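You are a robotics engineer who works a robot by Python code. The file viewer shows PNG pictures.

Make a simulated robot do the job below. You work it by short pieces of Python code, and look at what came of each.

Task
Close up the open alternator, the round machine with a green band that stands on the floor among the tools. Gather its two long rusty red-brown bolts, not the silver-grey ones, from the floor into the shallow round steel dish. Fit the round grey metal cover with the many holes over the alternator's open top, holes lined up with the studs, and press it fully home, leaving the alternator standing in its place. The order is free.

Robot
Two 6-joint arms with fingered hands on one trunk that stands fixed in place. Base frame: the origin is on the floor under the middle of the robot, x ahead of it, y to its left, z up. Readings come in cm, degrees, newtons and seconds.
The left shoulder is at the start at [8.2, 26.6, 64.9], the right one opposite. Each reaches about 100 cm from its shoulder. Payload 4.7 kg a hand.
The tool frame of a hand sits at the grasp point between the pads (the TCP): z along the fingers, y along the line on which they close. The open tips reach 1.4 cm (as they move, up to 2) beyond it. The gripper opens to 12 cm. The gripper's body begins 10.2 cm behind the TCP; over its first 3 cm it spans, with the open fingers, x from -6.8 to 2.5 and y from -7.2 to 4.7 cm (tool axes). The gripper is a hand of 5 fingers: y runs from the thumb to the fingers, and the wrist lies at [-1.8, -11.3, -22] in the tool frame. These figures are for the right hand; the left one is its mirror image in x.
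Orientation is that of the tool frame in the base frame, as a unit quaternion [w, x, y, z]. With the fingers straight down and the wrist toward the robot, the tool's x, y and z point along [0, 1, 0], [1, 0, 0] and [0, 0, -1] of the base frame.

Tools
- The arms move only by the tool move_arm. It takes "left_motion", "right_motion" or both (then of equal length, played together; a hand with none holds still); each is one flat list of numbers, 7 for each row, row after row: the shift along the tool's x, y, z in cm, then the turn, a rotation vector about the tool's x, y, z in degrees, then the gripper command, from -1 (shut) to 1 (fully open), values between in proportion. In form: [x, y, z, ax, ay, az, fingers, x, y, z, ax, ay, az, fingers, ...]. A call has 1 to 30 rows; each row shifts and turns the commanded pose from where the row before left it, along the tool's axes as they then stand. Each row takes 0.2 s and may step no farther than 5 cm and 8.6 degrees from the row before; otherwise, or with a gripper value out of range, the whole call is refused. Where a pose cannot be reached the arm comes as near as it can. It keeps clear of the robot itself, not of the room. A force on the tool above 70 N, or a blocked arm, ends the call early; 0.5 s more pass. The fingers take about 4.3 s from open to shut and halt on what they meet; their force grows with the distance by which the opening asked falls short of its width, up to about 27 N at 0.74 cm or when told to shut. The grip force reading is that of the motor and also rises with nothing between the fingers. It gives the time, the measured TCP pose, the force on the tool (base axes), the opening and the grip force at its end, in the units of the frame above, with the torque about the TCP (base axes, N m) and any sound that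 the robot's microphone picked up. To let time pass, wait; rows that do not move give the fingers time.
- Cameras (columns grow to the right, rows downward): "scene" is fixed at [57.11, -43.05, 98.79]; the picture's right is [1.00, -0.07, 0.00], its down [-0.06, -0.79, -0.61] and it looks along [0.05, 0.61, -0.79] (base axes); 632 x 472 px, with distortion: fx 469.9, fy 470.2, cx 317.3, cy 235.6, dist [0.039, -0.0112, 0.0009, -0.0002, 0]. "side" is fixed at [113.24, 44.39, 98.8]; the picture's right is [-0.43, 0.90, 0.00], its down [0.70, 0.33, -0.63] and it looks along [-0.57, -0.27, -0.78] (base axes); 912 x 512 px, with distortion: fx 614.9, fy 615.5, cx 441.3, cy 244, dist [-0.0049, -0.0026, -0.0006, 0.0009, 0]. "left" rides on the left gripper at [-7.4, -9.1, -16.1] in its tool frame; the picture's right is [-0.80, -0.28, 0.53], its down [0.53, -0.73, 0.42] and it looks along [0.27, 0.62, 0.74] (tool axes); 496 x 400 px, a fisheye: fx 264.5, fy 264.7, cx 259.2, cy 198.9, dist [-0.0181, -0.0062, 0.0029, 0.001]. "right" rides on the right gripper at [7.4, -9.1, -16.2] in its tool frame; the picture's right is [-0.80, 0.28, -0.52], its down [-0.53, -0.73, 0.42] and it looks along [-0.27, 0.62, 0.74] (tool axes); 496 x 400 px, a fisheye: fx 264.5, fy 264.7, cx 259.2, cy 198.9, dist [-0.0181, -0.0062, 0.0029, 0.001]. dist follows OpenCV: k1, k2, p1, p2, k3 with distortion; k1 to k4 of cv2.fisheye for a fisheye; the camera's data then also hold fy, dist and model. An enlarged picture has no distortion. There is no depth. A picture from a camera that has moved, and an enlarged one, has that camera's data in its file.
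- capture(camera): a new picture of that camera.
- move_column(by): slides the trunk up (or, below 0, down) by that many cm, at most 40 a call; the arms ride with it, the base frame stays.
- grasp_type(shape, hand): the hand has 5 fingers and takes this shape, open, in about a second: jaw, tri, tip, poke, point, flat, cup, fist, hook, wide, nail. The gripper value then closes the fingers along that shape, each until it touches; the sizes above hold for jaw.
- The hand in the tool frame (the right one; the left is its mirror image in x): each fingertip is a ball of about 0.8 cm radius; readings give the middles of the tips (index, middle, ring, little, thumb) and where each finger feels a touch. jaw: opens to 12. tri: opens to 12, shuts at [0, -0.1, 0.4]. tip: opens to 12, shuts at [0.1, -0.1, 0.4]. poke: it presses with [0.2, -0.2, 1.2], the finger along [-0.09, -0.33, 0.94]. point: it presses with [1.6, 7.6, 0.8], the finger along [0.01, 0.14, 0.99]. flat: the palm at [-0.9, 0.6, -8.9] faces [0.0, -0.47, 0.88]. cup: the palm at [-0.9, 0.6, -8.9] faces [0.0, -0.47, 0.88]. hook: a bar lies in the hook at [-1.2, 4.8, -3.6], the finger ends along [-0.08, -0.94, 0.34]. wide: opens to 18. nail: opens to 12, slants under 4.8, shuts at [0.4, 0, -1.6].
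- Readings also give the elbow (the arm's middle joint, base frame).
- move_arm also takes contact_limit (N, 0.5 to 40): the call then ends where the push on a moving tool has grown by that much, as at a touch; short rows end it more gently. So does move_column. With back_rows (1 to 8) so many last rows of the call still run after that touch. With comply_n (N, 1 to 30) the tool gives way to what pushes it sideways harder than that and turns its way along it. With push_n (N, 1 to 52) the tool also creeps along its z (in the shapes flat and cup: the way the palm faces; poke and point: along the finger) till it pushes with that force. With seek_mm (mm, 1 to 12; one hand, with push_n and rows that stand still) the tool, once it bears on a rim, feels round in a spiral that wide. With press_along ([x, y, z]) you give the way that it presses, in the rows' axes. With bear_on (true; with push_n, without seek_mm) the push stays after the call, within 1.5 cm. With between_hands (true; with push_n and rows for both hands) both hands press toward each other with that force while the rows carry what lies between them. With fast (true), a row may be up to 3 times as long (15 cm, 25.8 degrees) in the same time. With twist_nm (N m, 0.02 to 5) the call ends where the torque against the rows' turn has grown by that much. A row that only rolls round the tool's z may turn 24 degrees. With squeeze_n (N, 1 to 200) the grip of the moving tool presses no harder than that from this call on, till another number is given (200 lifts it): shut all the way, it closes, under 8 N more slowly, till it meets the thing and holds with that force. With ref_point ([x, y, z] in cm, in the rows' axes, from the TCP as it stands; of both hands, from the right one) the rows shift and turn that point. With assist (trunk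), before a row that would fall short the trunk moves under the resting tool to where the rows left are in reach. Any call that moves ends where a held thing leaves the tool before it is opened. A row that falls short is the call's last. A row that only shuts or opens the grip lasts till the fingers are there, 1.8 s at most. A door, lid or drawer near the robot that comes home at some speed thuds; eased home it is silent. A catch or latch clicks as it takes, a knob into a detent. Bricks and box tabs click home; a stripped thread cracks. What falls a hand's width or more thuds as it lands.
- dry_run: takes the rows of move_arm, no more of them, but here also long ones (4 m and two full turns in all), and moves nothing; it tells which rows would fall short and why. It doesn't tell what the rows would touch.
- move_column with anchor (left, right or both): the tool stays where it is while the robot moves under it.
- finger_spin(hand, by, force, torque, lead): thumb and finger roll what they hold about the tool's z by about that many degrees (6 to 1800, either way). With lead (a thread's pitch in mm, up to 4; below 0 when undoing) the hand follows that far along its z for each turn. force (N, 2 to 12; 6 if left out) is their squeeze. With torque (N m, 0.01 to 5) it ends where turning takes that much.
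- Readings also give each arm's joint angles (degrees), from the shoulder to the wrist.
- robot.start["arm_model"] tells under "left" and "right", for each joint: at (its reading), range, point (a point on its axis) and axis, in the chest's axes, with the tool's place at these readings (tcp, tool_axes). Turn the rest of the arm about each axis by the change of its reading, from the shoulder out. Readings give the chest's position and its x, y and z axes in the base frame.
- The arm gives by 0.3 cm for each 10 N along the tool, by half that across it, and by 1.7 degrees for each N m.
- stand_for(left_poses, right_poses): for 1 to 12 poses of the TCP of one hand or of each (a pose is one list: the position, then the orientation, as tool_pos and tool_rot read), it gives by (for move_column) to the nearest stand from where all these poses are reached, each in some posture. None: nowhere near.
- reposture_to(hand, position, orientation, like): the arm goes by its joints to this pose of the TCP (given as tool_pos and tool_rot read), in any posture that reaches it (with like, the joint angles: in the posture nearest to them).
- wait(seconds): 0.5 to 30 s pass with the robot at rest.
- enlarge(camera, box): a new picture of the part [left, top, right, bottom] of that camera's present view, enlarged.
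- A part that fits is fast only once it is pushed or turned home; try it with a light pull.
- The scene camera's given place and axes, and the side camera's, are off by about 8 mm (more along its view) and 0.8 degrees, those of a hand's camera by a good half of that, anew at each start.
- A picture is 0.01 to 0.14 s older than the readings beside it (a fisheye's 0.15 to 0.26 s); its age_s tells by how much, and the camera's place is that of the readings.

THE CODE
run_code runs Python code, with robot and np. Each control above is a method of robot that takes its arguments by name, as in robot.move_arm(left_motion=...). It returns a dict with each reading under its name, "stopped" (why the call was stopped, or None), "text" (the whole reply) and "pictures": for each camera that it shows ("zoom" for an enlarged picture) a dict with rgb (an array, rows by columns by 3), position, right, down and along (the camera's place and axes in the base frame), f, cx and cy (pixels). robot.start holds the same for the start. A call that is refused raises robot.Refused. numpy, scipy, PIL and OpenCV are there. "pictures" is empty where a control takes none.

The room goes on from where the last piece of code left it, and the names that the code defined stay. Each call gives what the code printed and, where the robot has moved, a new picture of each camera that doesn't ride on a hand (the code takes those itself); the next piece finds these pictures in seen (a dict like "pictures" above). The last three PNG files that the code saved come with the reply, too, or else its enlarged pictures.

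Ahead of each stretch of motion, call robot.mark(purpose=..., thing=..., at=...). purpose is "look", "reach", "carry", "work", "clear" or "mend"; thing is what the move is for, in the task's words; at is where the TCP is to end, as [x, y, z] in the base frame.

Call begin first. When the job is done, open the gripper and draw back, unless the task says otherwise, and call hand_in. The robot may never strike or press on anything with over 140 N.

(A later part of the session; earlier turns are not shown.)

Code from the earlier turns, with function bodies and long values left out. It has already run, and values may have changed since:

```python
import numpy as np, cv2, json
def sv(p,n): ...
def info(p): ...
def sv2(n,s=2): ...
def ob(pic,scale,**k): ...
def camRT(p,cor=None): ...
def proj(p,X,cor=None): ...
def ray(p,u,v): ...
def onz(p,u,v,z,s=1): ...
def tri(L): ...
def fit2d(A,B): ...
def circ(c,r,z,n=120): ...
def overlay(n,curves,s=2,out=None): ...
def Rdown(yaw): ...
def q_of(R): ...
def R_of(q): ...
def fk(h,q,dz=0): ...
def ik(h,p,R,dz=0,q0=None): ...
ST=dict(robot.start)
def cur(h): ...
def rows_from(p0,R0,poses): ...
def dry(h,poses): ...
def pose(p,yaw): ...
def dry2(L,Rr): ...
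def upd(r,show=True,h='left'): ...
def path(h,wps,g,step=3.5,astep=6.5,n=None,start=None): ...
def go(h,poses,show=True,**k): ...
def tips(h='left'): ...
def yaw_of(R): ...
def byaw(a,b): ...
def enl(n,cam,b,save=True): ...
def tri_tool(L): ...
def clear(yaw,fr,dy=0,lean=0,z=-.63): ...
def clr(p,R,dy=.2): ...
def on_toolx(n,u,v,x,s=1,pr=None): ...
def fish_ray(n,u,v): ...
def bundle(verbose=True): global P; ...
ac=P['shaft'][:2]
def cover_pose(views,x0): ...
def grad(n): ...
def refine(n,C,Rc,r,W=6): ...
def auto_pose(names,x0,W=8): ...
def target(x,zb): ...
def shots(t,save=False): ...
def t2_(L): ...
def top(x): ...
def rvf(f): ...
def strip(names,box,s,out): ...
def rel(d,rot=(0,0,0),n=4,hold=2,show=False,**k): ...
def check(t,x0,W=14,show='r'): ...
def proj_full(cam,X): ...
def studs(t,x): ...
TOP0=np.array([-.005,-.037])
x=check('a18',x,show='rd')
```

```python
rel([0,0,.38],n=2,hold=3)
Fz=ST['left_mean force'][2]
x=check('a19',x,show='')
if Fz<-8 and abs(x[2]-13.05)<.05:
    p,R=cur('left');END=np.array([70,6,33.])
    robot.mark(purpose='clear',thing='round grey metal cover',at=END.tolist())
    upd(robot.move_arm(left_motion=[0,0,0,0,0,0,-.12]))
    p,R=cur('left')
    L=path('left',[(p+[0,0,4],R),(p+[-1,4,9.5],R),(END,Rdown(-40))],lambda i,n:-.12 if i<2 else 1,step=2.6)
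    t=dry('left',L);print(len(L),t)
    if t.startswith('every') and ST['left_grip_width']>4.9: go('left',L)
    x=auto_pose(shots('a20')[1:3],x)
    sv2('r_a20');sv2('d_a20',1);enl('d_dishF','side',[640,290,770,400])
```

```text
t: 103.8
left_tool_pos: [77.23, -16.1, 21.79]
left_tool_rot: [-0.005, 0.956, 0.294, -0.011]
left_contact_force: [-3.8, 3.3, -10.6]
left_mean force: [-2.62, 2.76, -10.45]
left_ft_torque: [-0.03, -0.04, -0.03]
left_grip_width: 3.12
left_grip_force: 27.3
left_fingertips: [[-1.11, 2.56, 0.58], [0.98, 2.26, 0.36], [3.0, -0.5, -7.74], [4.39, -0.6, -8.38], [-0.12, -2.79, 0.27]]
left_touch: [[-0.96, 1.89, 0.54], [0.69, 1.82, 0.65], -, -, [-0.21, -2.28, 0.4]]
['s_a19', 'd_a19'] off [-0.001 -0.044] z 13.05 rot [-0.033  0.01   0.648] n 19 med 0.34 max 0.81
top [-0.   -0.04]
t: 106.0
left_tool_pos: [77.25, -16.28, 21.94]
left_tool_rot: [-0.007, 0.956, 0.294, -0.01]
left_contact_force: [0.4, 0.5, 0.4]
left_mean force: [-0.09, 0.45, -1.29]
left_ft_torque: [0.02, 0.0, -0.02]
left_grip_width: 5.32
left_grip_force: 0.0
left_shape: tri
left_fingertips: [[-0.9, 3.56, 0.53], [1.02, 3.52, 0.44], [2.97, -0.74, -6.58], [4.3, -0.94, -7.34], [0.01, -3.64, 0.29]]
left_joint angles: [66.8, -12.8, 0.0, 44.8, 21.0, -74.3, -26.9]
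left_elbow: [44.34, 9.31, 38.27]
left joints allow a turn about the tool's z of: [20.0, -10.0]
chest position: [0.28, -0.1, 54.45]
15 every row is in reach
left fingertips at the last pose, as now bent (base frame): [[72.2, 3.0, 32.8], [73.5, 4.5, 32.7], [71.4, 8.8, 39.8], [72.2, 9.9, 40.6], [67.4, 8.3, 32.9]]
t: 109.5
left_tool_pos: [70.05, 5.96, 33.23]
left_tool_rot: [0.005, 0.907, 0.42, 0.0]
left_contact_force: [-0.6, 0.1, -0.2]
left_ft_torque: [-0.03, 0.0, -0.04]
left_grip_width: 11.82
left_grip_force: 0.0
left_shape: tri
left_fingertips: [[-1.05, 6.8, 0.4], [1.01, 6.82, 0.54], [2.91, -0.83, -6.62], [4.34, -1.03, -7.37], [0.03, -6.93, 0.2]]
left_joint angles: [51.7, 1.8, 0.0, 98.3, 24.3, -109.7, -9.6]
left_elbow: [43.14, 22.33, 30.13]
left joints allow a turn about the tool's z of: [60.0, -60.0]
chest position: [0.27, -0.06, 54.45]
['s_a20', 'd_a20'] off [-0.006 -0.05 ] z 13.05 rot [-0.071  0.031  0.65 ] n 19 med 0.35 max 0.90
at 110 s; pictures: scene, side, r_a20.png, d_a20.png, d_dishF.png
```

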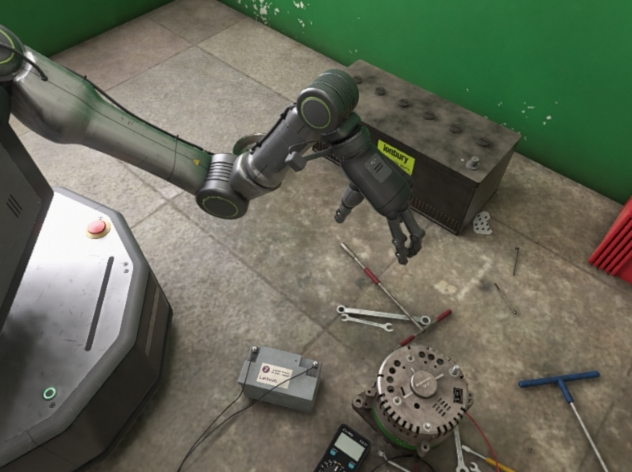

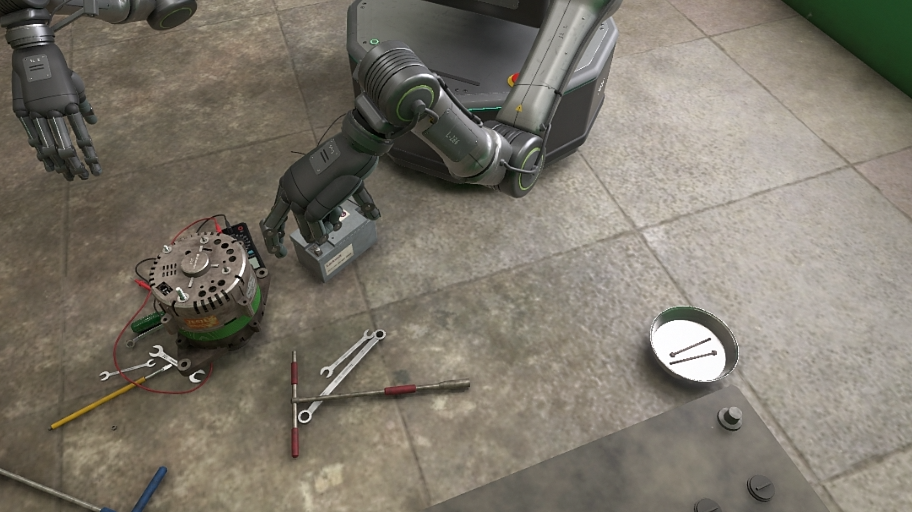

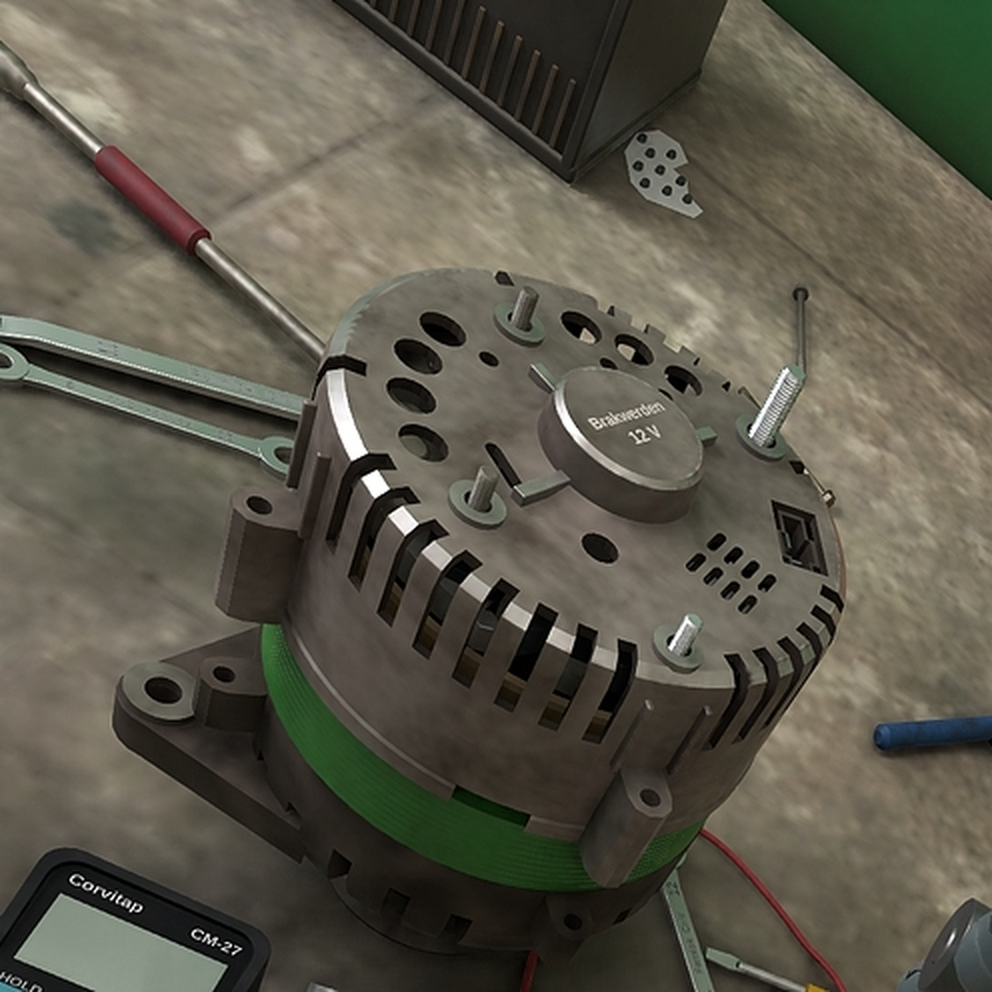

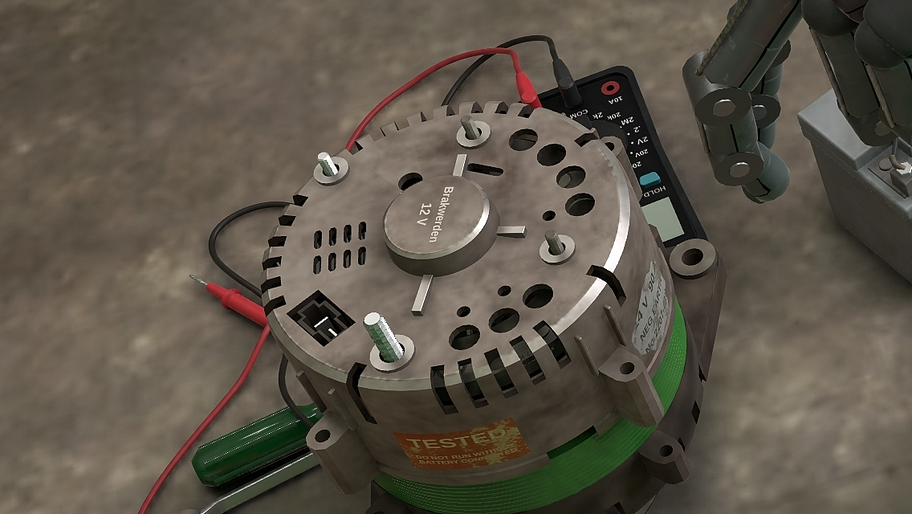

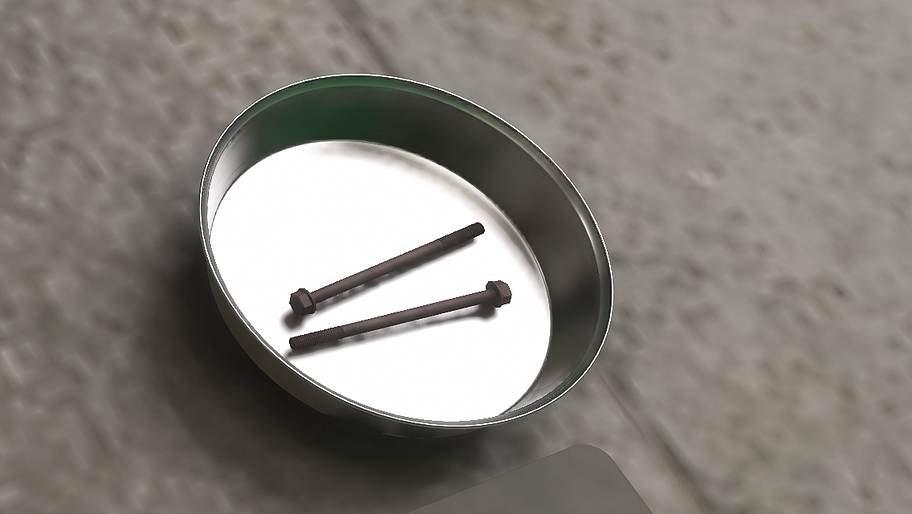

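Request:
hand_in()

```text
Handed in.
```

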